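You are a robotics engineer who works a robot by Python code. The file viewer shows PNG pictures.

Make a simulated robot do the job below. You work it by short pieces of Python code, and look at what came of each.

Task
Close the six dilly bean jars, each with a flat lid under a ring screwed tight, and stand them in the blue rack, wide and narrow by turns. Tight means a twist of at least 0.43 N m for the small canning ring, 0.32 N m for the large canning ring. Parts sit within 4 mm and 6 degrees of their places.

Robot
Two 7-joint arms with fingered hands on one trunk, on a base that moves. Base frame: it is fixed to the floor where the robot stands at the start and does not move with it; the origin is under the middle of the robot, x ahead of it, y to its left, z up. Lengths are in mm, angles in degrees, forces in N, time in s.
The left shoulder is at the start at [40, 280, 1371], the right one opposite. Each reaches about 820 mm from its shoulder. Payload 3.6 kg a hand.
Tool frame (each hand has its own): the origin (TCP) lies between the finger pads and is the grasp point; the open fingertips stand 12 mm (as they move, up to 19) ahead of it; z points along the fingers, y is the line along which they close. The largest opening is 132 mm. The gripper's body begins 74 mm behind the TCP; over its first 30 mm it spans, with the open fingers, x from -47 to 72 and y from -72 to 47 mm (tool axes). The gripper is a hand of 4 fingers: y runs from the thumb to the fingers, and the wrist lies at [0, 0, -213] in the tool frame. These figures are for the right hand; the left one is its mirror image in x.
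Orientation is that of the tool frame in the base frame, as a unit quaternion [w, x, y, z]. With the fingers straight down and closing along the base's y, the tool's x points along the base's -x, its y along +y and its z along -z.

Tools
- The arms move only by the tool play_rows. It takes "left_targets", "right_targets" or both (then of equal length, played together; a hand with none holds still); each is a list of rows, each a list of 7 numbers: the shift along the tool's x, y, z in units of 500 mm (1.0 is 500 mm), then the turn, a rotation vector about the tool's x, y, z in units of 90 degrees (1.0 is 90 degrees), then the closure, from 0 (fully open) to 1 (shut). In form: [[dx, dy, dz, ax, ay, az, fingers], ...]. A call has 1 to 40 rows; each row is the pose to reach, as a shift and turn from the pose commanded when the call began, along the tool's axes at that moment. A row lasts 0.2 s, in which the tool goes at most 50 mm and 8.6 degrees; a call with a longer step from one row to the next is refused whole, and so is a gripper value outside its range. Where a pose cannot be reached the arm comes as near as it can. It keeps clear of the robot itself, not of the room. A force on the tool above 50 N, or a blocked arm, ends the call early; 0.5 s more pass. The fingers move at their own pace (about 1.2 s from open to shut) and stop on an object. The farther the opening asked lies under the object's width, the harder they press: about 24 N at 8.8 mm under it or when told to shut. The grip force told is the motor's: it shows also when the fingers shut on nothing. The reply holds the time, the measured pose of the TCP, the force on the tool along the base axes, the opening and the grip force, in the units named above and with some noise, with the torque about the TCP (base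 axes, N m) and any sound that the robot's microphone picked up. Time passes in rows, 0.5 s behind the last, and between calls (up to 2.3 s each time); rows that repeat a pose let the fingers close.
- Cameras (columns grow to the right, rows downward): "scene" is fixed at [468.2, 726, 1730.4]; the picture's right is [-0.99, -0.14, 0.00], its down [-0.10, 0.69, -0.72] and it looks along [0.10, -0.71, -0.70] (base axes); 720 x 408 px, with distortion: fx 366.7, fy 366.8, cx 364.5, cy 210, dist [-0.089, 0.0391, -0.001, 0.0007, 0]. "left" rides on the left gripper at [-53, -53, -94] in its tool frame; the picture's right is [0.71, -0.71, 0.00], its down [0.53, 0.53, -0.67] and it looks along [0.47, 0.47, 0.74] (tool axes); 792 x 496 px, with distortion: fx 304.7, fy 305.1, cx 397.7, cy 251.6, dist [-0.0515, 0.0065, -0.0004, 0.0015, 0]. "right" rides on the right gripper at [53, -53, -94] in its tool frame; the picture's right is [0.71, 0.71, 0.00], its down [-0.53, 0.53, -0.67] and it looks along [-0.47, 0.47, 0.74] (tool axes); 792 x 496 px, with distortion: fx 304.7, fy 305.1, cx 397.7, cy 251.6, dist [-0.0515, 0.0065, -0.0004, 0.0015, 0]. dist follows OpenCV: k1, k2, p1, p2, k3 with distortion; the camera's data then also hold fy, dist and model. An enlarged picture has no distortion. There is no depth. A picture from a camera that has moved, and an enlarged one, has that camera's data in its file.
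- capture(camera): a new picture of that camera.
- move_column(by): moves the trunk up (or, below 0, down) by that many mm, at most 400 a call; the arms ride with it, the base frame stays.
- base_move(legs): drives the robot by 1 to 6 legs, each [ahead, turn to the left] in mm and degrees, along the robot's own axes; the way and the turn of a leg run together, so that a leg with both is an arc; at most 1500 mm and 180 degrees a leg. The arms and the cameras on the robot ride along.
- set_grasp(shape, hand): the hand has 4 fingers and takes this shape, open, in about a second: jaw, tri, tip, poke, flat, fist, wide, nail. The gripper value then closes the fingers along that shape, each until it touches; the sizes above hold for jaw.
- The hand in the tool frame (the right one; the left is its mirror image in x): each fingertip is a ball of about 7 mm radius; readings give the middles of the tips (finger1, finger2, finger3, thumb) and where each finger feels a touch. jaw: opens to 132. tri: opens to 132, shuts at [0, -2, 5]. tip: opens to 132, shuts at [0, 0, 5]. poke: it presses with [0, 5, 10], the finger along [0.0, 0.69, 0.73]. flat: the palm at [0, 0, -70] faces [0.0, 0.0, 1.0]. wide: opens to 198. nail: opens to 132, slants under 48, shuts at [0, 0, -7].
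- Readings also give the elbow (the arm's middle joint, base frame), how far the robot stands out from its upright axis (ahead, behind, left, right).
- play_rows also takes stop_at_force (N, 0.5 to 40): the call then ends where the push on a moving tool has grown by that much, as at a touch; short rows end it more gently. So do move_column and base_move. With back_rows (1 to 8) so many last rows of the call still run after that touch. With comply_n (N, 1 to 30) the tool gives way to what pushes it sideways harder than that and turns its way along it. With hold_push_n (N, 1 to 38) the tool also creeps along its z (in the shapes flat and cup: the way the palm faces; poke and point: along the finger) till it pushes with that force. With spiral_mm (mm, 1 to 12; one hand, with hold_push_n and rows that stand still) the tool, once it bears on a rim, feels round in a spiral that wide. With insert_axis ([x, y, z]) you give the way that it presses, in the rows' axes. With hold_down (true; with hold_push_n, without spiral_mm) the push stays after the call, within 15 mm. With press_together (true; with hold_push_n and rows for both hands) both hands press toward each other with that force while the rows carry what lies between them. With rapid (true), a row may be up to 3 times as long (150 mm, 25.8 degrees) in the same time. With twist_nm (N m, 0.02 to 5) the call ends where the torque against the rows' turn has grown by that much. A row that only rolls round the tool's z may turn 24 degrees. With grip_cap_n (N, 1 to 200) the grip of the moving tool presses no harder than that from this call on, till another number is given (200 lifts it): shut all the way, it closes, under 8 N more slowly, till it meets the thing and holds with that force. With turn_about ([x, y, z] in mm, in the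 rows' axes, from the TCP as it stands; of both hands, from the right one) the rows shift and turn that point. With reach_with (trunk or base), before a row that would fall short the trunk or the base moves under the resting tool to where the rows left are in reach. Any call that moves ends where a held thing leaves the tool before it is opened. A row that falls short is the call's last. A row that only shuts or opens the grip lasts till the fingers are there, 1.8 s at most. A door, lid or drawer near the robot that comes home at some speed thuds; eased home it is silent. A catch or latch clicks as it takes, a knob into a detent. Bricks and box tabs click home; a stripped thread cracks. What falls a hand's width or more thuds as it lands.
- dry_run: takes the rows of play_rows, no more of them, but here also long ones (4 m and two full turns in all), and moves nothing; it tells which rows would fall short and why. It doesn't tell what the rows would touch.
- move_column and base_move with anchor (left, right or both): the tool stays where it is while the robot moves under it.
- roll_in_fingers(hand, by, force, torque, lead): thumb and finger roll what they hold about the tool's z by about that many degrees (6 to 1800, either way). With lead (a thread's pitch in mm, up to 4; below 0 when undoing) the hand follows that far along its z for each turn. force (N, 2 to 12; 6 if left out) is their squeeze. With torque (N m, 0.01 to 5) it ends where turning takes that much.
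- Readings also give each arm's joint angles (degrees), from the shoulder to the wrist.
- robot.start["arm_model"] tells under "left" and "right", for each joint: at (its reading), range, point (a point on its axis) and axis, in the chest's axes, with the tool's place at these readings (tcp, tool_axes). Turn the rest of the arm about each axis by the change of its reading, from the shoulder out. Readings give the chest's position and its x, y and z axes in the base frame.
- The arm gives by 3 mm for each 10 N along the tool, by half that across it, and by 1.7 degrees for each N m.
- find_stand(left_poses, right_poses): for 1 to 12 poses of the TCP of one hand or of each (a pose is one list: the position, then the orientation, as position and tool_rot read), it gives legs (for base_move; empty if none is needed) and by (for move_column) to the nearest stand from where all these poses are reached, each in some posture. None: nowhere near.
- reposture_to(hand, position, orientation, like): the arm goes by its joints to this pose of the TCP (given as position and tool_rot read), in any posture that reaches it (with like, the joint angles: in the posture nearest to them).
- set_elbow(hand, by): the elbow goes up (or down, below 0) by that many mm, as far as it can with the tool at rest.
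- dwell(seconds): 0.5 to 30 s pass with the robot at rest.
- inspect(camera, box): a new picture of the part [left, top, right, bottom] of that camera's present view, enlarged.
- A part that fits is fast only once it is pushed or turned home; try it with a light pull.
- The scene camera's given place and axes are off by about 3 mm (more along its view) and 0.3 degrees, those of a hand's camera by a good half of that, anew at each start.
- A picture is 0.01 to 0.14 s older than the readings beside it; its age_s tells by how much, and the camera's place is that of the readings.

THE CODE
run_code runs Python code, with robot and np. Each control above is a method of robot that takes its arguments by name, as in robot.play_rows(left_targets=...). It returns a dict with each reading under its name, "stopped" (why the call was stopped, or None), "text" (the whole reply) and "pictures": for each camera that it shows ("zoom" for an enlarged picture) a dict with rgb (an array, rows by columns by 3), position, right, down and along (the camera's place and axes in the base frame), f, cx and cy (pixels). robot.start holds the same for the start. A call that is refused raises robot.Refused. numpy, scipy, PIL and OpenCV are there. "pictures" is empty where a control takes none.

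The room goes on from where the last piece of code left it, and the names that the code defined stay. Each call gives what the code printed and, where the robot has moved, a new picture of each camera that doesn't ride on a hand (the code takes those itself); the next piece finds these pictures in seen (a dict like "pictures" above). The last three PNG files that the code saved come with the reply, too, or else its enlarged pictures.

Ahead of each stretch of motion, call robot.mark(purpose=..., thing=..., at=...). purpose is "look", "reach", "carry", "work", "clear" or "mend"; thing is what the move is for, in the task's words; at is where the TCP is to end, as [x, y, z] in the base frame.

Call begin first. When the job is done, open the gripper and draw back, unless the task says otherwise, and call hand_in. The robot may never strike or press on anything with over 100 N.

Request:
begin()

```text
The code runs in /workdir/runs/start0.
clock: 0.0
left_position: [418.9, 6.6, 1052.1]
left_tool_rot: [0.0, -0.001, 1.0, 0.0]
left_ft_force: [0.0, 0.2, 1.0]
left_moment: [0.02, 0.01, 0.04]
left_gripper_width: 132.0
left_grasp_force: 0.0
left_shape: jaw
left_fingertips: [[-72.7, 0.8, 4.5], [0.1, 72.8, 4.3], [72.6, -0.2, 5.4], [-0.4, -73.2, 5.8]]
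left_joint angles: [73.1, 18.5, -72.9, 86.0, -105.7, 87.8, -9.9]
left_elbow: [344.8, 284.9, 1285.2]
right_position: [240.3, -260.6, 1029.5]
right_tool_rot: [-0.001, 0.0, 1.0, 0.0]
right_ft_force: [0.2, 0.4, -0.2]
right_moment: [-0.02, -0.01, 0.0]
right_gripper_width: 131.8
right_grasp_force: 0.1
right_shape: jaw
right_fingertips: [[71.4, 0.3, 5.6], [-0.2, 72.1, 5.5], [-71.9, -0.3, 5.4], [0.5, -72.9, 4.2]]
right_joint angles: [107.3, 51.5, -144.5, 143.9, 48.9, -37.8, 30.4]
right_elbow: [302.0, -410.4, 1485.2]
trunk travel left (down, up): [-633.0, 43.0]
robot x, y, heading: [-2.6, 1.5, 0.1]
stands out: [500.0, 261.0, 358.0, 482.0]
chest position: [1.3, 2.1, 1355.2]
chest axes: [[1.0, -0.0002, -0.0014], [0.0002, 1.0, 0.0], [0.0014, 0.0, 1.0]]
at 0 s; pictures: scene
```

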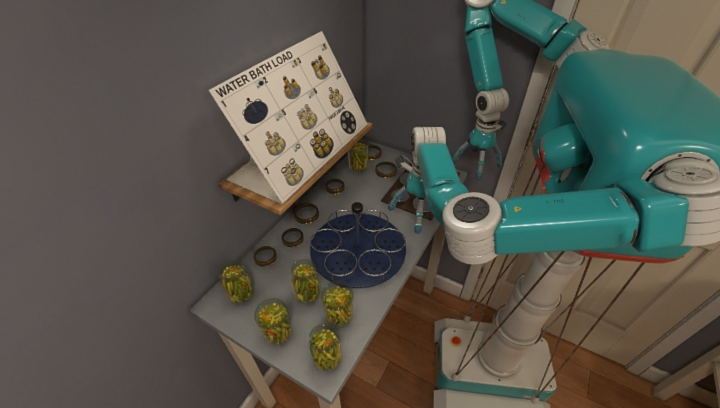

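```python
import os, cv2
from PIL import Image
print(os.getcwd())
print(robot.start.keys())
print(robot.start['arm_model'])
def save(p,name): Image.fromarray(p['rgb']).save(name)
z=robot.inspect(camera='scene',box=[200,20,390,220]); save(z['pictures']['zoom'],'card.png')
print({k:(v if k!='rgb' else v.shape) for k,v in z['pictures']['zoom'].items()})
l=robot.capture(camera='left'); save(l['pictures']['left'],'l.png')
r=robot.capture(camera='right'); save(r['pictures']['right'],'r.png')
print({k:(v if k!='rgb' else v.shape) for k,v in l['pictures']['left'].items()})
print({k:(v if k!='rgb' else v.shape) for k,v in robot.start['pictures']['scene'].items()})
```

```text
/workdir/runs/start0
dict_keys(['stopped', 'text', 'clock', 'left_position', 'left_tool_rot', 'left_ft_force', 'left_moment', 'left_gripper_width', 'left_grasp_force', 'left_shape', 'left_fingertips', 'left_joint angles', 'left_elbow', 'right_position', 'right_tool_rot', 'right_ft_force', 'right_moment', 'right_gripper_width', 'right_grasp_force', 'right_shape', 'right_fingertips', 'right_joint angles', 'right_elbow', 'trunk travel left (down, up)', 'robot x, y, heading', 'stands out', 'chest position', 'chest axes', 'pictures', 'arm_model'])
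{'left': {'at': [73.06, 18.45, -72.93, 85.98, -105.69, 87.75, -9.93], 'range': [[-66.0, 170.0], [-23.0, 147.0], [-147.0, 147.0], [2.0, 144.0], [-164.0, 164.0], [-115.0, 115.0], [-172.0, 172.0]], 'point': [[18.8, 214.6, 1.5], [38.0, 278.4, 15.1], [127.6, 288.5, -10.2], [339.6, 282.9, -70.0], [383.1, 197.3, -81.4], [416.9, 4.6, -89.0], [416.9, 4.6, -144.0]], 'axis': [[0.0003, -0.9553, -0.2955], [0.2906, -0.2827, 0.9142], [-0.9566, -0.1071, 0.2709], [-0.2715, -0.0095, -0.9624], [-0.1725, 0.9842, 0.0389], [0.985, 0.1726, 0.0014], [-0.0015, 0.0, 1.0]], 'slides': [False, False, False, False, False, False, False], 'tcp': [417.2, 4.6, -301.9], 'tool_axes': [[-1.0, -0.0002, -0.0015], [-0.0002, 1.0, 0.0], [0.0015, 0.0, -1.0]]}, 'right': {'at': [107.3, 51.47, -144.46, 143.85, 48.9, -37.77, 30.43], 'range': [[-66.0, 170.0], [-23.0, 147.0], [-147.0, 147.0], [2.0, 144.0], [-164.0, 164.0], [-115.0, 115.0], [-172.0, 172.0]], 'point': [[18.8, -214.5, 1.5], [38.0, -274.9, 26.4], [111.8, -318.4, 64.1], [300.2, -412.6, 128.8], [298.3, -365.8, 44.2], [237.8, -262.4, -110.7], [237.9, -262.4, -165.7]], 'axis': [[-0.0003, -0.9553, 0.2955], [0.2981, -0.2822, -0.9119], [0.7886, -0.4655, 0.4019], [0.2644, 0.8466, 0.4619], [-0.3092, 0.5281, -0.7909], [0.8622, 0.5066, 0.0012], [0.0014, 0.0, -1.0]], 'slides': [False, False, False, False, False, False, False], 'tcp': [238.1, -262.4, -323.6], 'tool_axes': [[-1.0, -0.0002, -0.0014], [-0.0002, 1.0, 0.0], [0.0014, 0.0, -1.0]]}}
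{'position': array([ 468.2,  726. , 1730.4]), 'right': array([-0.9901, -0.14  ,  0.    ]), 'down': array([-0.0975,  0.6893, -0.7179]), 'along': array([ 0.1005, -0.7108, -0.6961]), 'f': 729.5, 'cx': 503.7, 'cy': 390.9, 'age_s': 0.034, 'rgb': (411, 720, 3)}
{'position': array([ 472.3,  -46.4, 1144.9]), 'right': array([-0.7073, -0.7069,  0.002 ]), 'down': array([-0.5248,  0.5269,  0.6685]), 'along': array([-0.4737,  0.4719, -0.7436]), 'f': 304.7, 'cx': 397.7, 'cy': 251.6, 'fy': 305.1, 'dist': array([-0.0515,  0.0065, -0.0004,  0.0015,  0.    ]), 'model': 'radial', 'age_s': 0.045, 'rgb': (496, 792, 3)}
{'position': array([ 468.2,  726. , 1730.4]), 'right': array([-0.9901, -0.14  ,  0.    ]), 'down': array([-0.0975,  0.6893, -0.7179]), 'along': array([ 0.1005, -0.7108, -0.6961]), 'f': 366.7, 'cx': 364.5, 'cy': 210.0, 'fy': 366.8, 'dist': array([-0.089 ,  0.0391, -0.001 ,  0.0007,  0.    ]), 'model': 'radial', 'age_s': 0.034, 'rgb': (408, 720, 3)}
at 0 s; pictures: card.png, l.png, r.png
```

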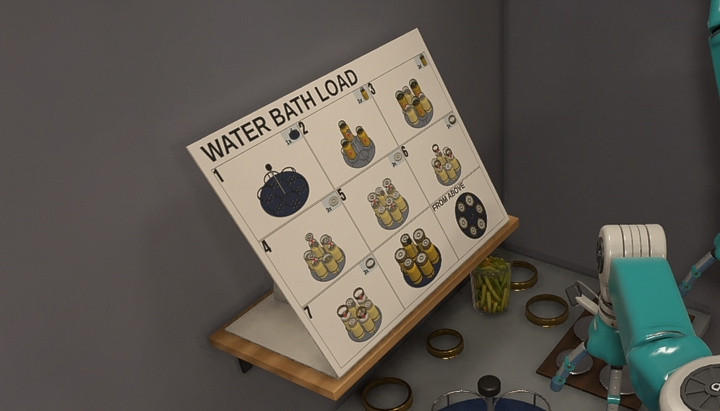

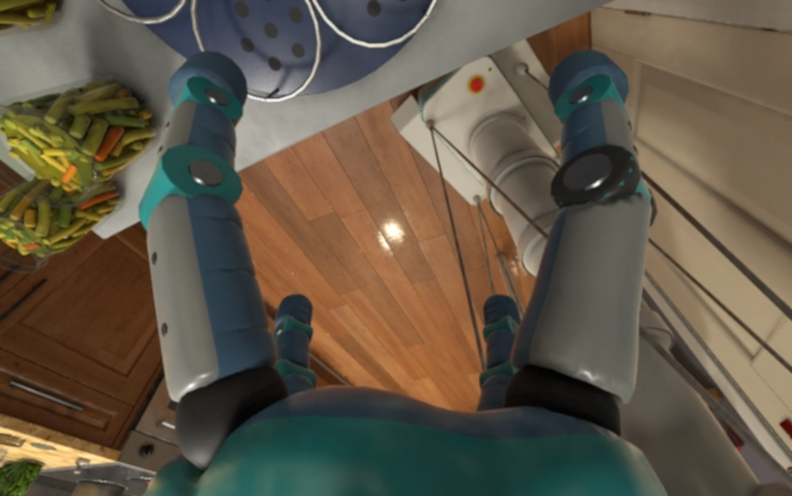

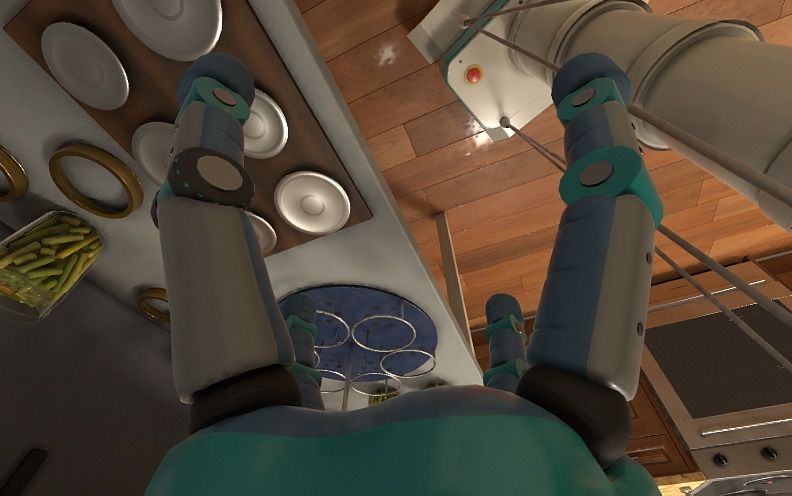

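```python
def zoom(cam,box,name=None):
    z=robot.inspect(camera=cam,box=box)['pictures']['zoom']
    if name: save(z,name)
    return z
zc1=zoom('scene',[210,60,330,130],'a.png')
zc2=zoom('scene',[270,90,390,170],'b.png')
zc3=zoom('scene',[235,125,355,205],'c.png')
print(zc1['rgb'].shape,zc2['rgb'].shape)
```

```text
(411, 720, 3) (411, 720, 3)
at 0 s; pictures: a.png, b.png, c.png
```

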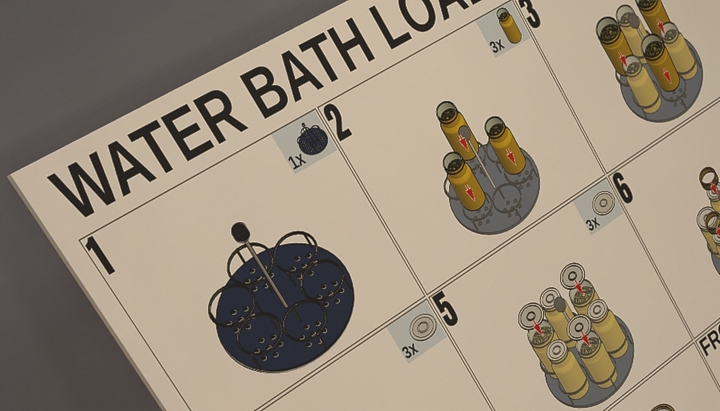

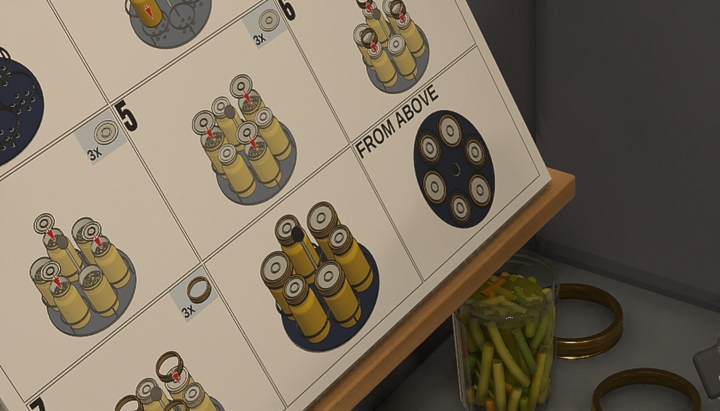

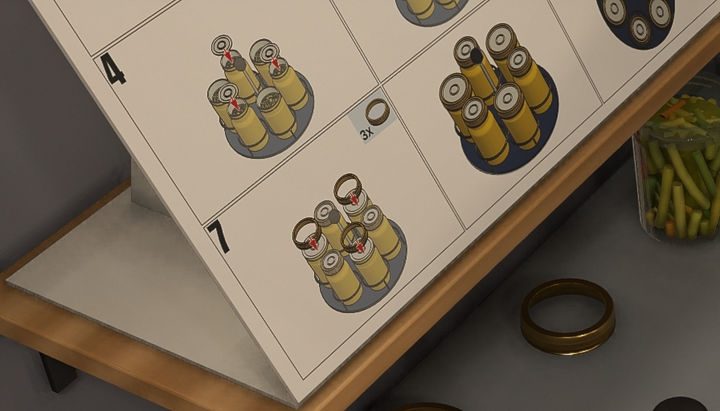

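```python
zj=zoom('scene',[205,245,375,385],'a.png')
zr=zoom('scene',[290,190,420,295],'b.png')
zl=zoom('scene',[320,130,450,230],'c.png')
```

```text
at 0 s; pictures: a.png, b.png, c.png
```

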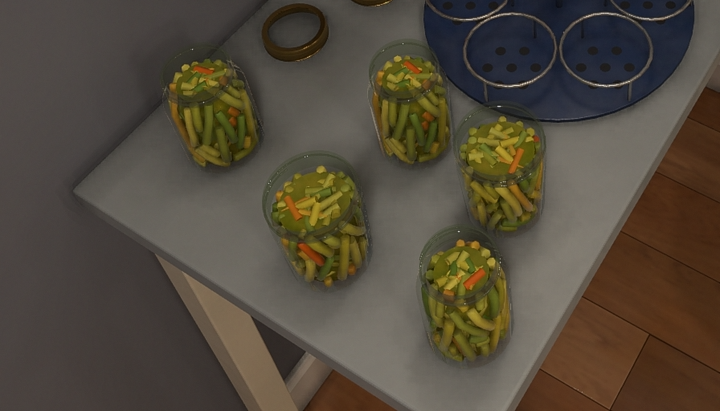

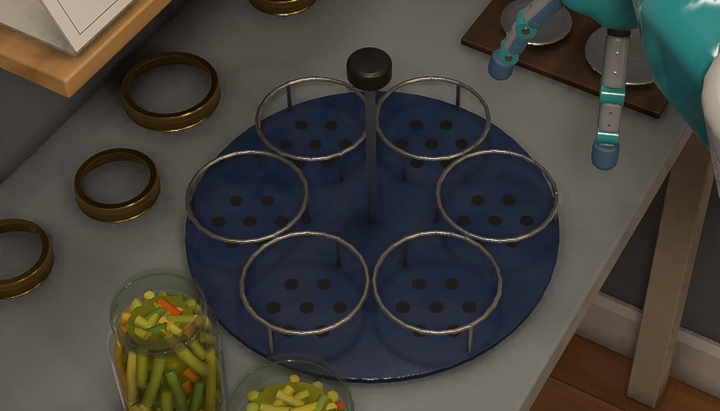

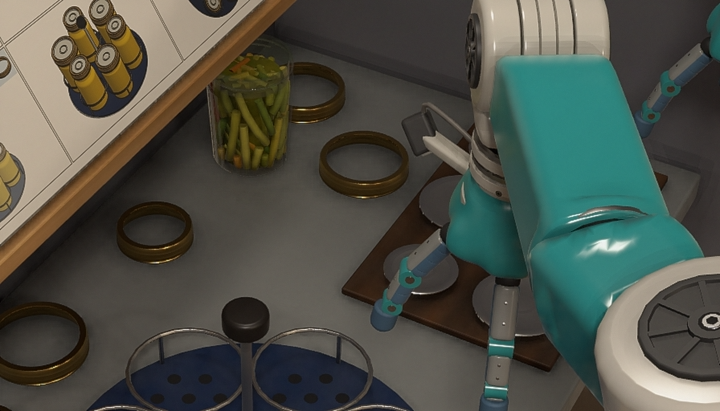

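```python
from scipy.spatial.transform import Rotation as Rot
from scipy.optimize import least_squares
np.set_printoptions(precision=1,suppress=True,linewidth=160)
def K(p): return np.array([[p['f'],0,p['cx']],[0,p.get('fy',p['f']),p['cy']],[0,0,1.]])
def Rc(p):
    M=np.array([p['right'],p['down'],p['along']],float).T
    u,s,vt=np.linalg.svd(M); return u@vt
def ray(p,uv):
    uv=np.array(uv,float).reshape(-1,1,2)
    d=np.array(p['dist'],float) if 'dist' in p and p['dist'] is not None else np.zeros(5)
    n=cv2.undistortPointsIter(uv,K(p),d,None,None,(3,50,1e-9)).reshape(-1,2)
    v=np.c_[n,np.ones(len(n))]@Rc(p).T
    return v/np.linalg.norm(v,axis=1,keepdims=True)
def onz(p,uv,z):
    v=ray(p,uv); o=np.array(p['position'],float)
    P=o+v*((z-o[2])/v[:,2:3]); return P[0] if len(P)==1 else P
def proj(p,P):
    P=np.array(P,float).reshape(-1,3); Q=(P-np.array(p['position']))@Rc(p)
    d=np.array(p['dist'],float) if 'dist' in p and p['dist'] is not None else np.zeros(5)
    uv,_=cv2.projectPoints(Q,np.zeros(3),np.zeros(3),K(p),d); return uv.reshape(-1,2)
def tri(obs):
    A=np.zeros((3,3));b=np.zeros(3)
    for p,uv in obs:
        v=ray(p,uv)[0];M=np.eye(3)-np.outer(v,v);A+=M;b+=M@np.array(p['position'])
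    X=np.linalg.solve(A,b)
    e=[np.linalg.norm(np.cross(X-np.array(p['position']),ray(p,uv)[0])) for p,uv in obs]
    return X,np.array(e)
S0=robot.start['pictures']['scene']; L0=l['pictures']['left']; R0=r['pictures']['right']
print(tri([(zj,(536,399+0)),(L0,(105,238))]))
print(tri([(S0,(331,402)),(L0,(105,238))]))
zR1=zoom('right',[0,0,400,270],'a.png')
zR2=zoom('right',[260,270,460,410],'b.png')
zL1=zoom('left',[0,0,450,280],'c.png')
```

```text
(array([561.6, 405.7, 842.2]), array([14.1, 14.1]))
(array([586.7, 448.6, 814.3]), array([1., 1.]))
at 0 s; pictures: a.png, b.png, c.png
```

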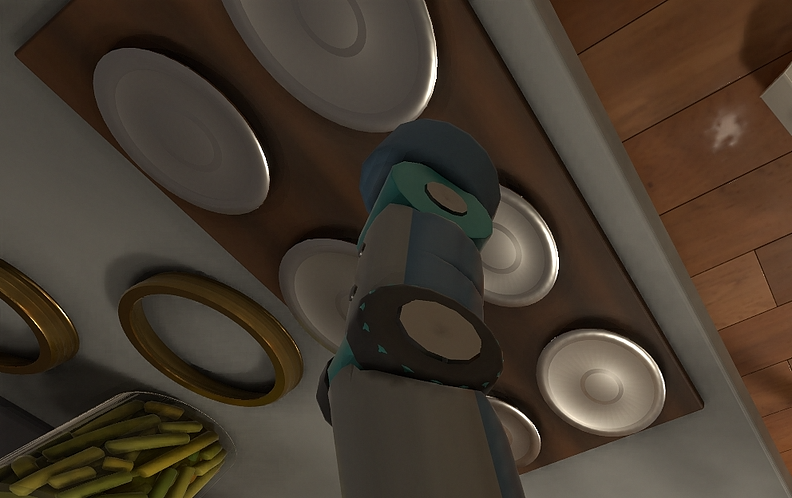

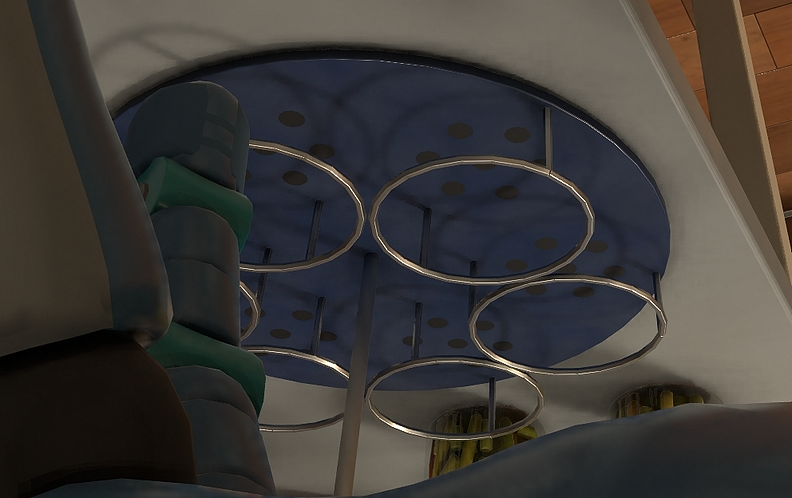

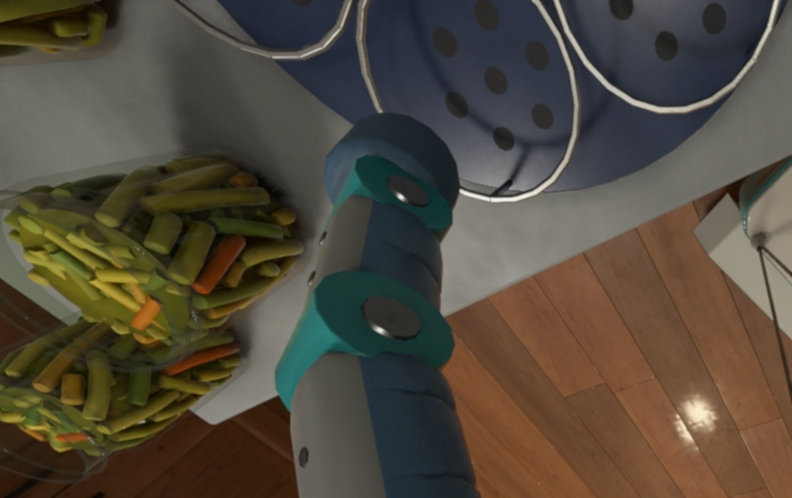

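```python
print('mat corner',tri([(zl,(342,292)),(zR1,(528,470))]))
print('mat corner2',tri([(zl,(551,368)),(zR1,(703,405))]))
print('ring',tri([(zl,(364,160)),(zR1,(210,340))]))
print('post foot',tri([(zr,(373,224)),(zR2,(370,254))]))
def topview(p,z,x0,x1,y0,y1,s=1.0):
    # rows: x descending, cols: y descending (view from the robot)
    xs=np.arange(x1,x0,-1/s); ys=np.arange(y1,y0,-1/s)
    X,Y=np.meshgrid(xs,ys,indexing='ij')
    P=np.c_[X.ravel(),Y.ravel(),np.full(X.size,z)]
    Q=(P-np.array(p['position']))@Rc(p)
    a=Q[:,0]/Q[:,2];b=Q[:,1]/Q[:,2]
    if 'dist' in p and p['dist'] is not None:
        k1,k2,p1,p2,k3=p['dist'];r2=a*a+b*b;g=1+k1*r2+k2*r2**2+k3*r2**3
        a,b=a*g+2*p1*a*b+p2*(r2+2*a*a),b*g+p1*(r2+2*b*b)+2*p2*a*b
    u=(a*p['f']+p['cx']);v=(b*p.get('fy',p['f'])+p['cy'])
    u[Q[:,2]<=0]=-10
    im=cv2.remap(p['rgb'],u.reshape(X.shape).astype(np.float32),v.reshape(X.shape).astype(np.float32),cv2.INTER_CUBIC)
    return im
def grid(im,x0,x1,y0,y1,s,step=100):
    im=im.copy()
    for x in range(int(np.ceil(x0/step))*step,int(x1),step):
        r_=int((x1-x)*s); cv2.line(im,(0,r_),(im.shape[1],r_),(255,255,0),1); cv2.putText(im,str(x),(2,r_-2),0,0.45,(255,255,255),1)
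    for y in range(int(np.ceil(y0/step))*step,int(y1),step):
        c=int((y1-y)*s); cv2.line(im,(c,0),(c,im.shape[0]),(255,255,0),1); cv2.putText(im,str(y),(c+2,12),0,0.45,(255,255,255),1)
    return im
zt=zoom('scene',[180,130,460,408])
im=topview(zt,815,200,1150,-750,550,0.9)
Image.fromarray(grid(im,200,1150,-750,550,0.9)).save('a.png')
```

```text
mat corner (array([ 535.5, -245.1,  815.7]), array([17.1, 17.1]))
mat corner2 (array([ 360.3, -185.1,  823.5]), array([1.3, 1.3]))
ring (array([ 545.6, -444.7,  826.1]), array([0.7, 0.7]))
post foot (array([594.9, -24.7, 824.3]), array([0., 0.]))
at 0 s; pictures: a.png
```

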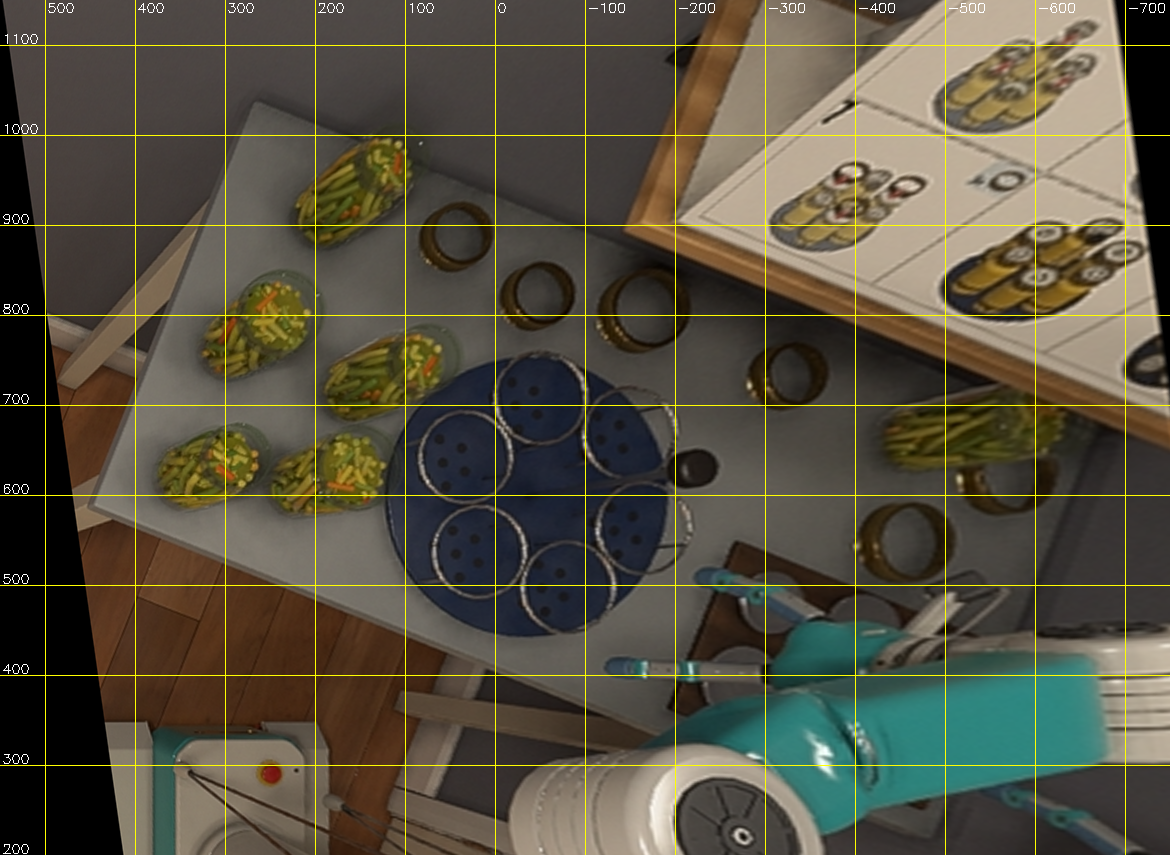

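```python
za=zoom('scene',[180,290,360,408],'a.png')
zb=zoom('scene',[400,230,600,408],'b.png')
zc=zoom('scene',[205,150,325,230],'c.png')
```

```text
at 0 s; pictures: a.png, b.png, c.png
```

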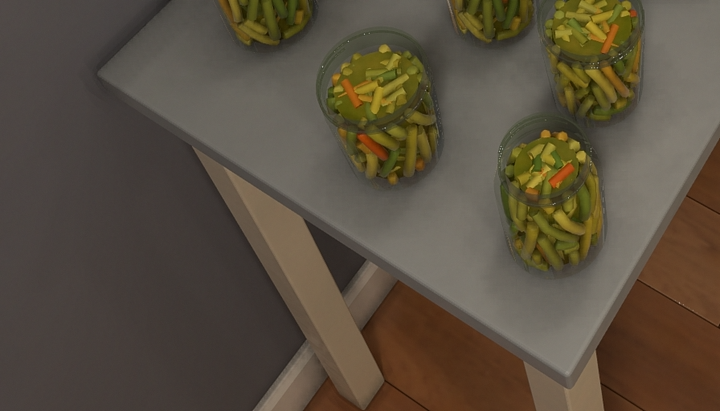

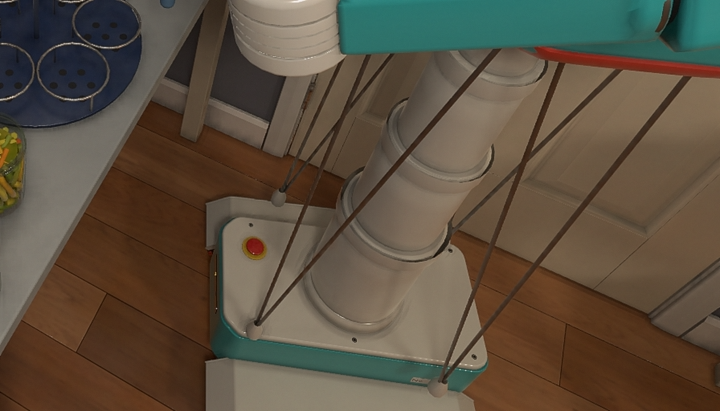

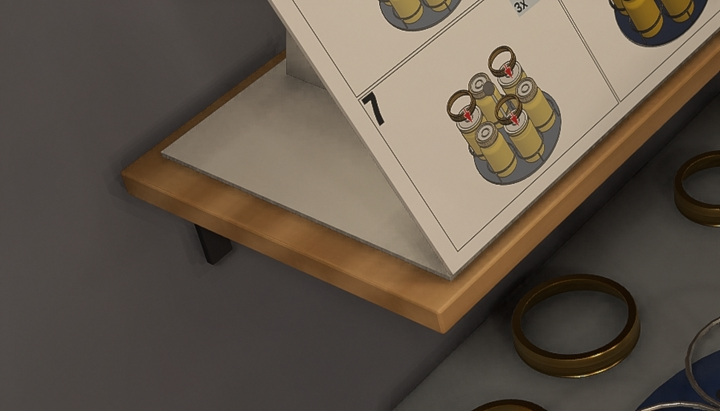

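```python
ZT=817
A=onz(za,(572,378),ZT); B=onz(za,(98,73),ZT); C=onz(zl,(700,178),ZT); D=onz(za,(718,124),ZT)
print(A,B,C,D)
print('edge ang',np.degrees(np.arctan2(*(B-A)[[1,0]])), np.degrees(np.arctan2(*(A-C)[[1,0]]))-90)
TH=np.radians(-20.5)
U=np.array([np.cos(TH),np.sin(TH),0]);V=np.array([-np.sin(TH),np.cos(TH),0])
def uv(P): P=np.array(P,float); return np.stack([P[...,:2]@U[:2],P[...,:2]@V[:2]]+([P[...,2]] if P.shape[-1]==3 else []),-1)
def xy(u,v,z=0): return U*u+V*v+np.array([0,0,z])
print(uv(A),uv(B),uv(C),uv(D))
print('baseboard foot',uv(onz(za,(398,281),0)),uv(onz(za,(308,408),0)))
print('leg foot',uv(onz(za,(385,380),0)),uv(onz(za,(363,409),0)))
print('right baseboard',uv(onz(zb,(262,148),0)),uv(onz(zb,(150,103),0)),uv(onz(zb,(652,320),0)), 'leg',uv(onz(zb,(195,141),0)))
for z in [1000,1050,1100,1150,1200]:
    print(z,'shelf back-left',uv(onz(zc,(122,173),z)),'front-left',uv(onz(zc,(441,313),z)),'front right',uv(onz(zc2,(574,175),z)))
for z in [100,200,250,300]:
    print(z,onz(zb,(206,203),z),onz(zb,(205,362),z),onz(zb,(278,197),z),onz(zb,(254,330),z),onz(zb,(437,388),z))
print(tri([(zb,(254,246)),(R0,(473,75))]),tri([(zb,(278,197)),(R0,(467,22))]),tri([(zb,(254,330)),(R0,(505,122))]))
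```

```text
[585.3 448.  817. ] [1034.5  268.6  817. ] [ 218.8 -475.   817. ] [505.8 241.2 817. ]
edge ang -21.76842174820223 -21.65543281913564
[391.3 624.6 817. ] [874.9 613.9 817. ] [ 371.3 -368.3  817. ] [389.3 403.  817. ]
baseboard foot [861.1 438.5   0. ] [862.6 625.8   0. ]
leg foot [795.1 550.2   0. ] [798.2 592.1   0. ]
right baseboard [ 249.7 -373.     0. ] [ 547.7 -364.5    0. ] [-602.8 -361.2    0. ] leg [ 403.  -312.5    0. ]
1000 shelf back-left [1003.6  296.9 1000. ] front-left [ 755.3  301.7 1000. ] front right [ 745.7 -246.3 1000. ]
1050 shelf back-left [ 947.5  334.4 1050. ] front-left [ 716.2  338.8 1050. ] front right [ 707.3 -171.6 1050. ]
1100 shelf back-left [ 891.4  371.8 1100. ] front-left [ 677.2  376.  1100. ] front right [ 668.9  -97.  1100. ]
1150 shelf back-left [ 835.4  409.3 1150. ] front-left [ 638.1  413.1 1150. ] front right [ 630.4  -22.4 1150. ]
1200 shelf back-left [ 779.3  446.7 1200. ] front-left [ 599.   450.2 1200. ] front right [ 592.    52.3 1200. ]
100 [ 253.5 -209.7  100. ] [254.5 126.  100. ] [  94.9 -246.9  100. ] [159.2  52.4 100. ] [-176.2  111.5  100. ]
200 [ 266.7 -152.3  200. ] [267.6 162.8 200. ] [ 117.8 -187.2  200. ] [178.2  93.7 200. ] [-136.7  149.2  200. ]
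250 [ 273.3 -123.6  250. ] [274.2 181.2 250. ] [ 129.3 -157.4  250. ] [187.7 114.4 250. ] [-116.9  168.1  250. ]
300 [279.9 -94.9 300. ] [280.7 199.6 300. ] [ 140.7 -127.5  300. ] [197.1 135.  300. ] [-97.2 186.9 300. ]
(array([177.4, -50.4, 239.6]), array([2.1, 2.1])) (array([ 123.8, -156.3,  250.7]), array([5.7, 5.7])) (array([183.8, 111.3, 241.7]), array([2.3, 2.3]))
at 0 s; pictures: none, as the robot has not moved
```

```python
TH=np.radians(-21.7)
U=np.array([np.cos(TH),np.sin(TH),0]);V=np.array([-np.sin(TH),np.cos(TH),0])
zrk=zoom('scene',[300,205,420,290])
zL2=zoom('left',[90,0,450,130])
zR3=zoom('right',[290,275,450,400])
ims=[]
for p in [zrk,zL2,zR3]:
    im=topview(p,823,420,780,-210,150,2.0); ims.append(grid(im,420,780,-210,150,2.0,50))
Image.fromarray(ims[0]).save('a.png');Image.fromarray(ims[1]).save('b.png');Image.fromarray(ims[2]).save('c.png')
```

```text
at 0 s; pictures: a.png, b.png, c.png
```

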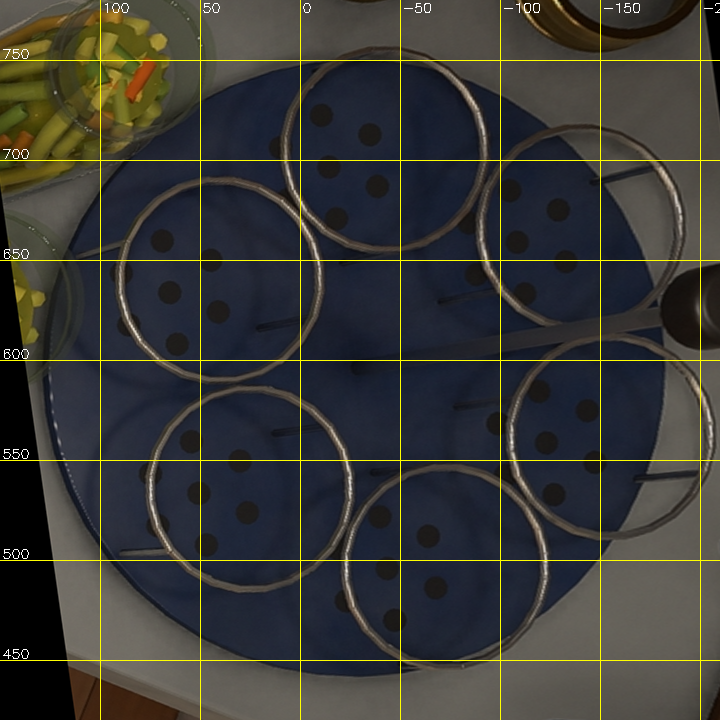

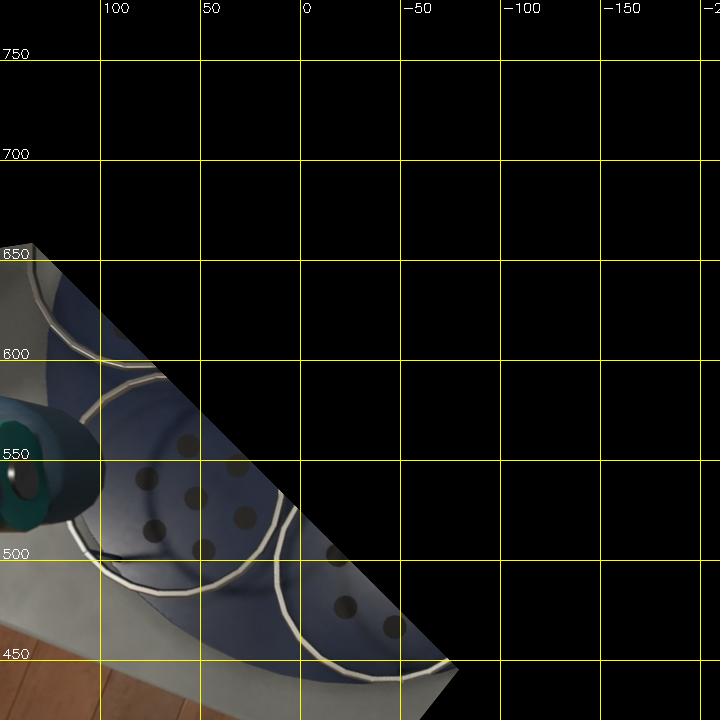

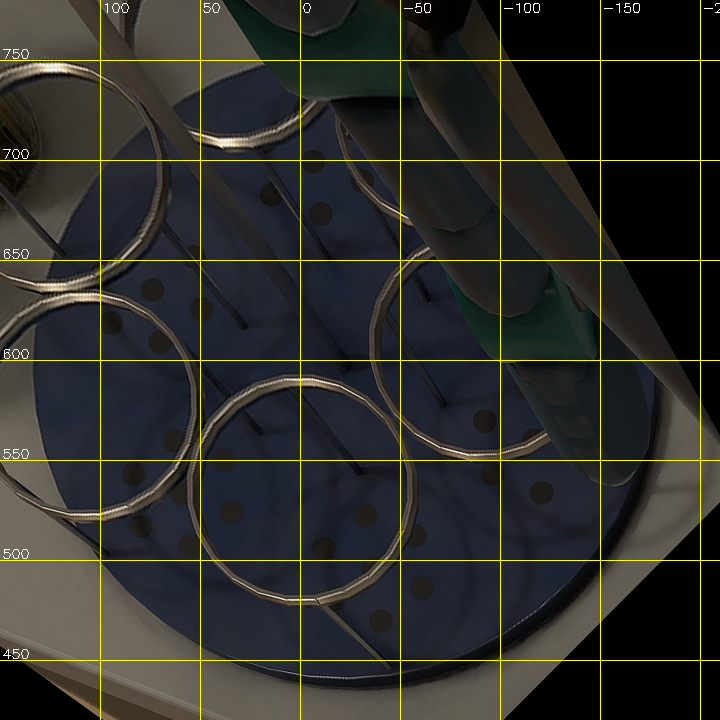

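```python
def up(im,s): return cv2.resize(im,None,fx=s,fy=s,interpolation=cv2.INTER_CUBIC)
def enh(im,g=0.7): return (255*(im/255.)**g).clip(0,255).astype(np.uint8)
zA=zoom('scene',[205,250,325,318]); zB=zoom('scene',[245,280,365,348]); zC=zoom('scene',[250,308,370,376]); zD=zoom('scene',[310,128,430,196])
Image.fromarray(enh(up(zA['rgb'],2))).save('a.png');Image.fromarray(enh(up(zB['rgb'],2))).save('b.png');Image.fromarray(enh(up(zC['rgb'],2))).save('c.png')
```

```text
at 0 s; pictures: a.png, b.png, c.png
```

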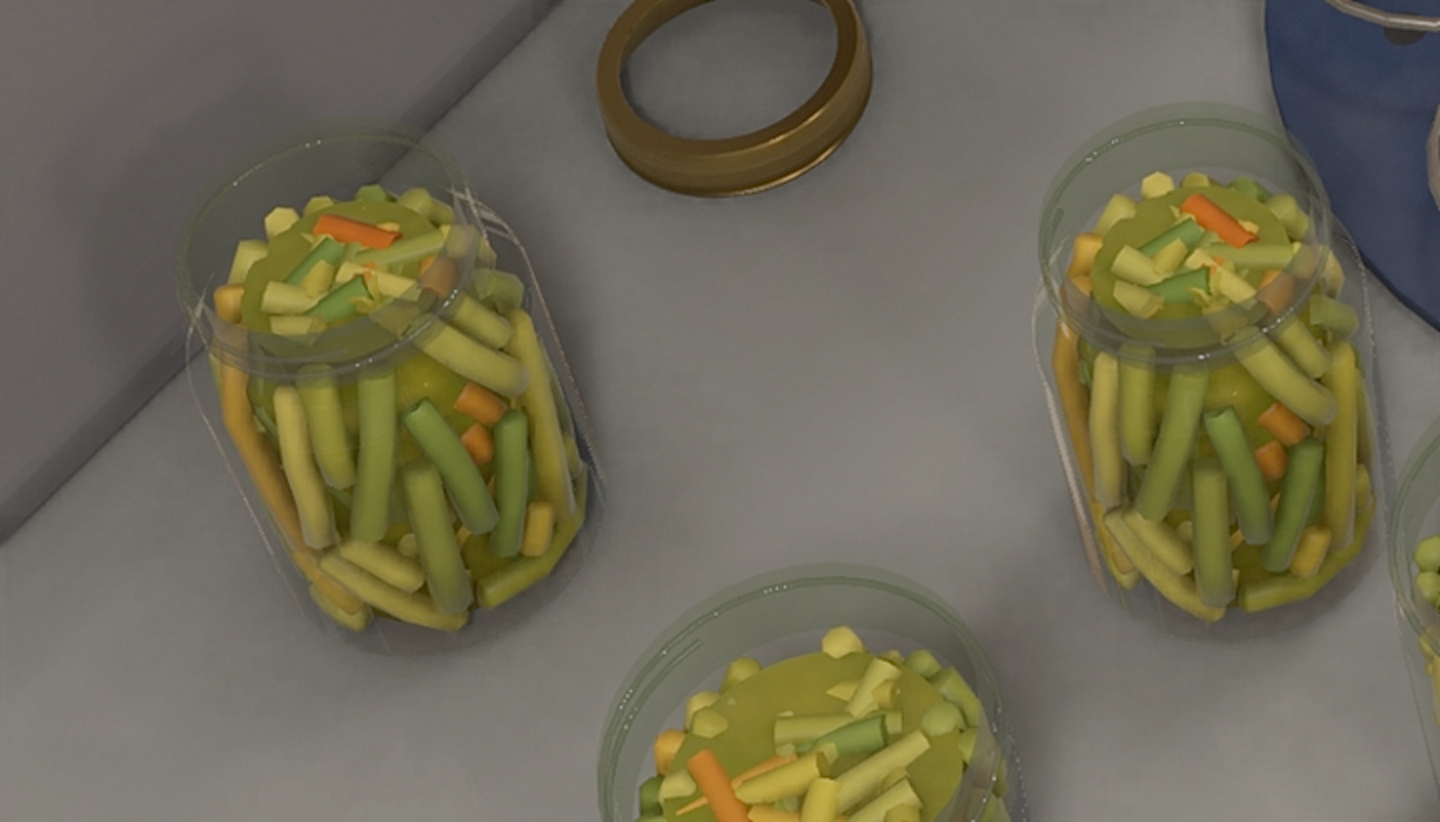

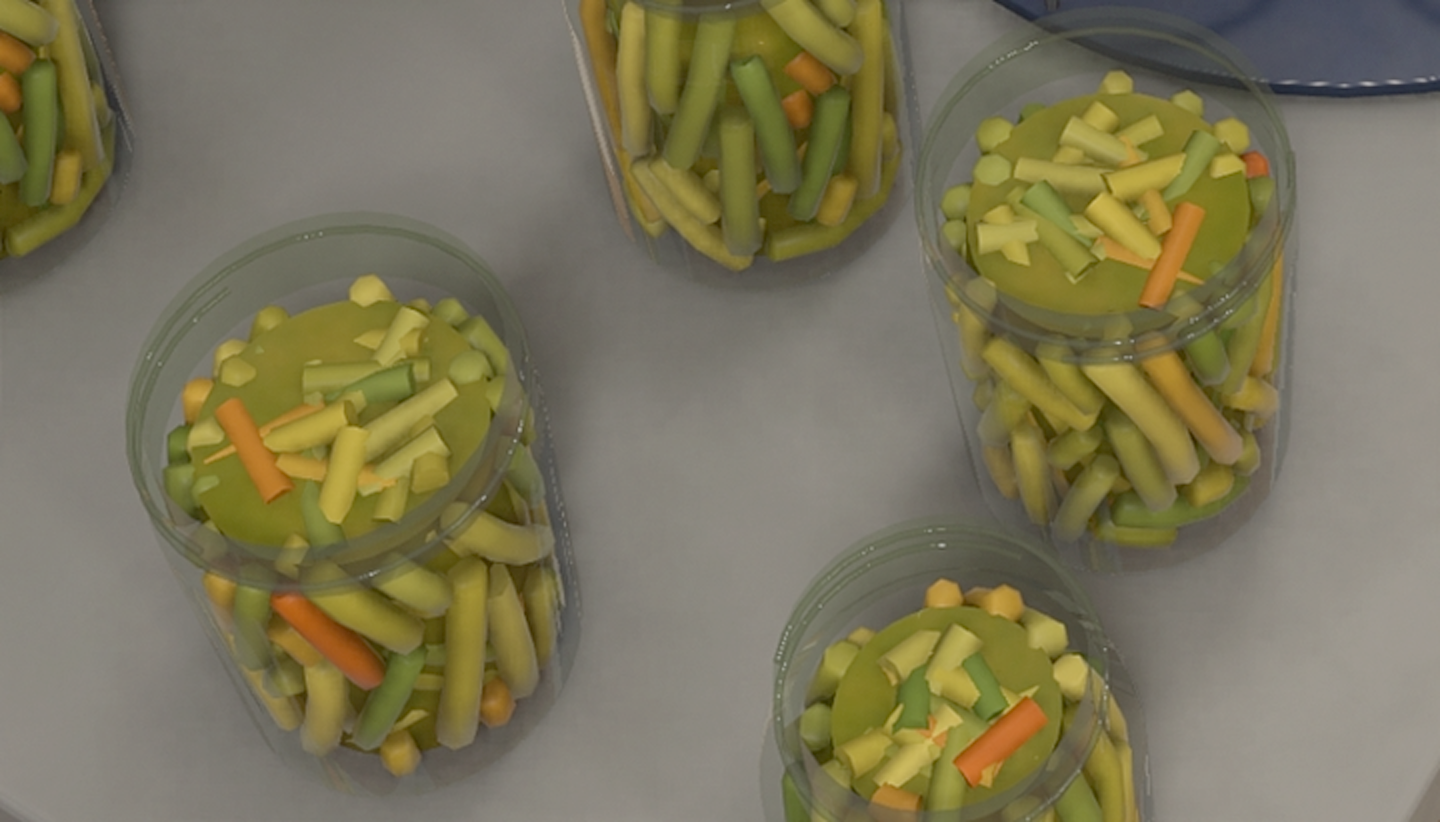

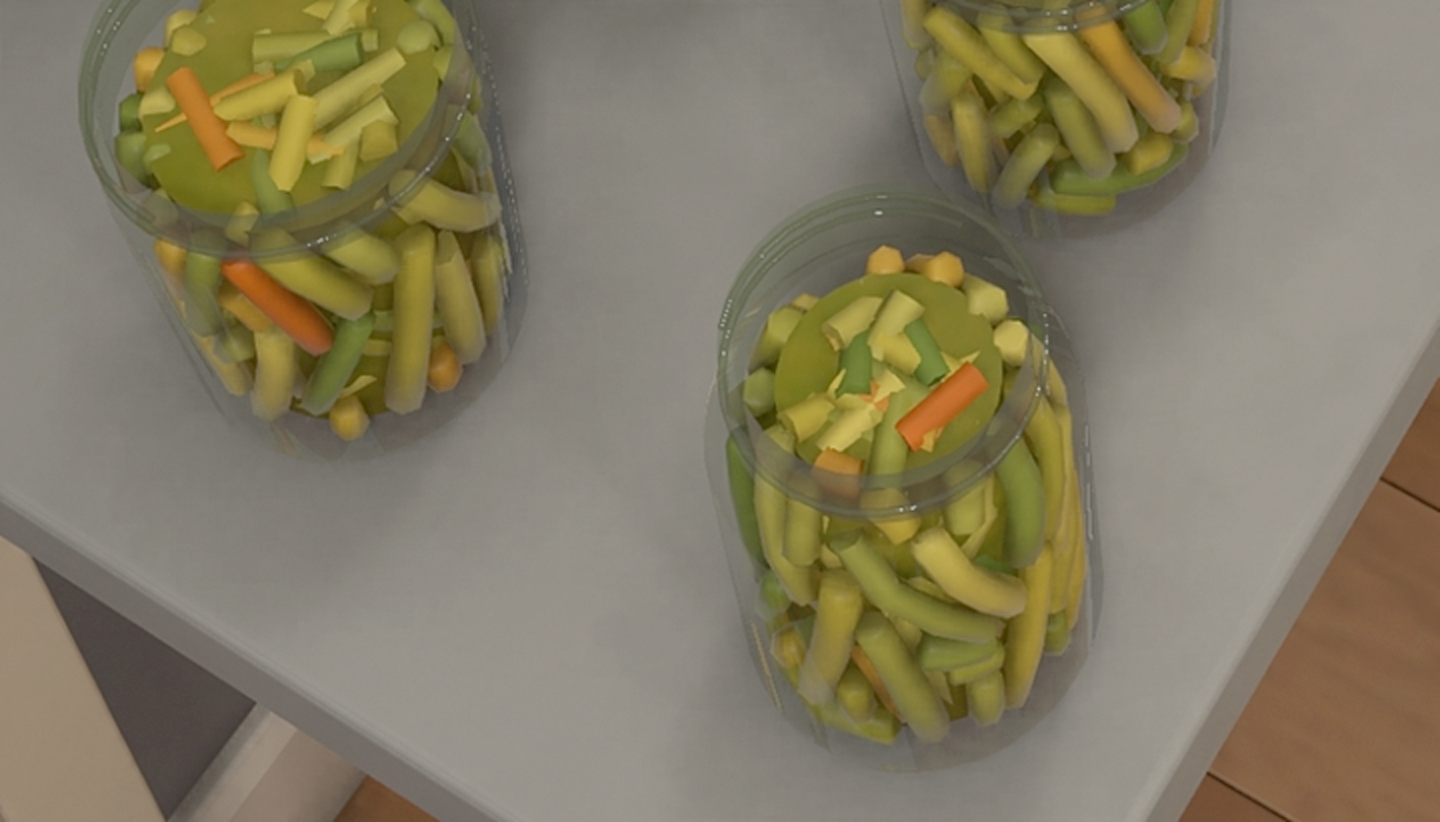

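```python
ZT=822
SOFF=np.array([-3.5,-1.5,0])
def cfit(P):
    P=np.array(P)[:,:2]
    A=np.c_[2*P,np.ones(len(P))];b=(P**2).sum(1);s=np.linalg.lstsq(A,b,rcond=None)[0]
    R=np.sqrt(s[2]+s[0]**2+s[1]**2); return s[:2],R,np.std(np.linalg.norm(P-s[:2],axis=1))
rim={'J4':(zC,[(880,181),(800,208),(745,265),(719,330),(1000,228),(1040,290),(1047,345),(730,410),(790,475),(880,492),(960,467),(1020,412)]),
'J2':(zB,[(350,211),(250,238),(175,305),(130,390),(440,232),(505,290),(528,370),(150,510),(230,560),(330,563),(430,520),(500,440)]),
'J5':(zB,[(1115,8),(1020,35),(950,95),(917,170),(1210,32),(1275,100),(1294,170),(945,275),(1020,325),(1110,335),(1200,305),(1270,240)]),
'J3':(zA,[(1200,100),(1120,120),(1060,170),(1039,225),(1280,125),(1322,180),(1060,298),(1120,330),(1190,333),(1260,303),(1315,245)]),
'J1':(zA,[(360,116),(280,135),(210,188),(178,260),(430,135),(467,185),(205,320),(270,345),(350,335),(420,295),(462,240)])}
foot={'J4':(zC,[(900,772),(1000,752),(1060,705),(1095,640),(830,755),(790,715)]),
'J2':(zB,[(370,793),(450,778),(520,738),(565,680),(300,775),(260,735)]),
'J5':(zB,[(1120,570),(1200,552),(1255,510),(1050,553),(1005,515)]),
'J3':(zA,[(1230,632),(1300,610),(1360,565),(1160,620),(1110,580)]),
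'J1':(zA,[(430,647),(500,628),(570,575),(600,520),(360,637),(315,600)])}
for k in rim:
    p,q=rim[k]; pf,qf=foot[k]
    print(k,'foot',cfit(onz(pf,np.array(qf)/2,ZT+2)))
    for z in [935,945,955]: print('   ',z,cfit(onz(p,np.array(q)/2,z)))
zL3=zoom('left',[0,60,200,300])
Image.fromarray(enh(up(zL3['rgb'],2))).save('a.png')
Image.fromarray(enh(up(zD['rgb'],2))).save('b.png')
zR4=zoom('right',[0,130,160,340])
Image.fromarray(enh(up(zR4['rgb'],2))).save('c.png')
```

```text
J4 foot (array([617. , 348.2]), np.float64(37.96843904856478), np.float64(0.32717366324993696))
    935 (array([619.3, 344. ]), np.float64(32.746285857806704), np.float64(0.3962156627702342))
    945 (array([617.4, 348.8]), np.float64(32.33459003359776), np.float64(0.3912343242893696))
    955 (array([615.5, 353.6]), np.float64(31.922894209388122), np.float64(0.3862529858084972))
J2 foot (array([761.3, 297.7]), np.float64(39.067814517867234), np.float64(0.2804673529119603))
    935 (array([759.5, 300.8]), np.float64(40.91383784265156), np.float64(0.5834215974680917))
    945 (array([755.8, 306.2]), np.float64(40.3994571808088), np.float64(0.5760866515607582))
    955 (array([752.1, 311.5]), np.float64(39.88507651896703), np.float64(0.5687517056534794))
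J5 foot (array([608.7, 225.5]), np.float64(36.36142377277676), np.float64(0.10654623852242705))
    935 (array([609.1, 226.9]), np.float64(40.790449819317566), np.float64(0.626145498942993))
    945 (array([607.3, 233.2]), np.float64(40.27762042757629), np.float64(0.6182734157277157))
    955 (array([605.5, 239.5]), np.float64(39.764791035831266), np.float64(0.6104013325124565))
J3 foot (array([713.3, 163.9]), np.float64(36.38517476705889), np.float64(0.35585887976085306))
    935 (array([715.4, 159.9]), np.float64(32.903940751801514), np.float64(0.47375225292579165))
    945 (array([712.3, 167. ]), np.float64(32.49026284441969), np.float64(0.4677961018957701))
    955 (array([709.2, 174.1]), np.float64(32.07658493705538), np.float64(0.4618399508657692))
J1 foot (array([903.8, 195.3]), np.float64(36.378207662953784), np.float64(0.03576413147526873))
    935 (array([908.8, 191.1]), np.float64(32.247116964156625), np.float64(0.18078398861994943))
    945 (array([903.3, 197.8]), np.float64(31.841696836372236), np.float64(0.17851111976631062))
    955 (array([897.7, 204.5]), np.float64(31.436276708588224), np.float64(0.17623825091268971))
at 0 s; pictures: a.png, b.png, c.png
```

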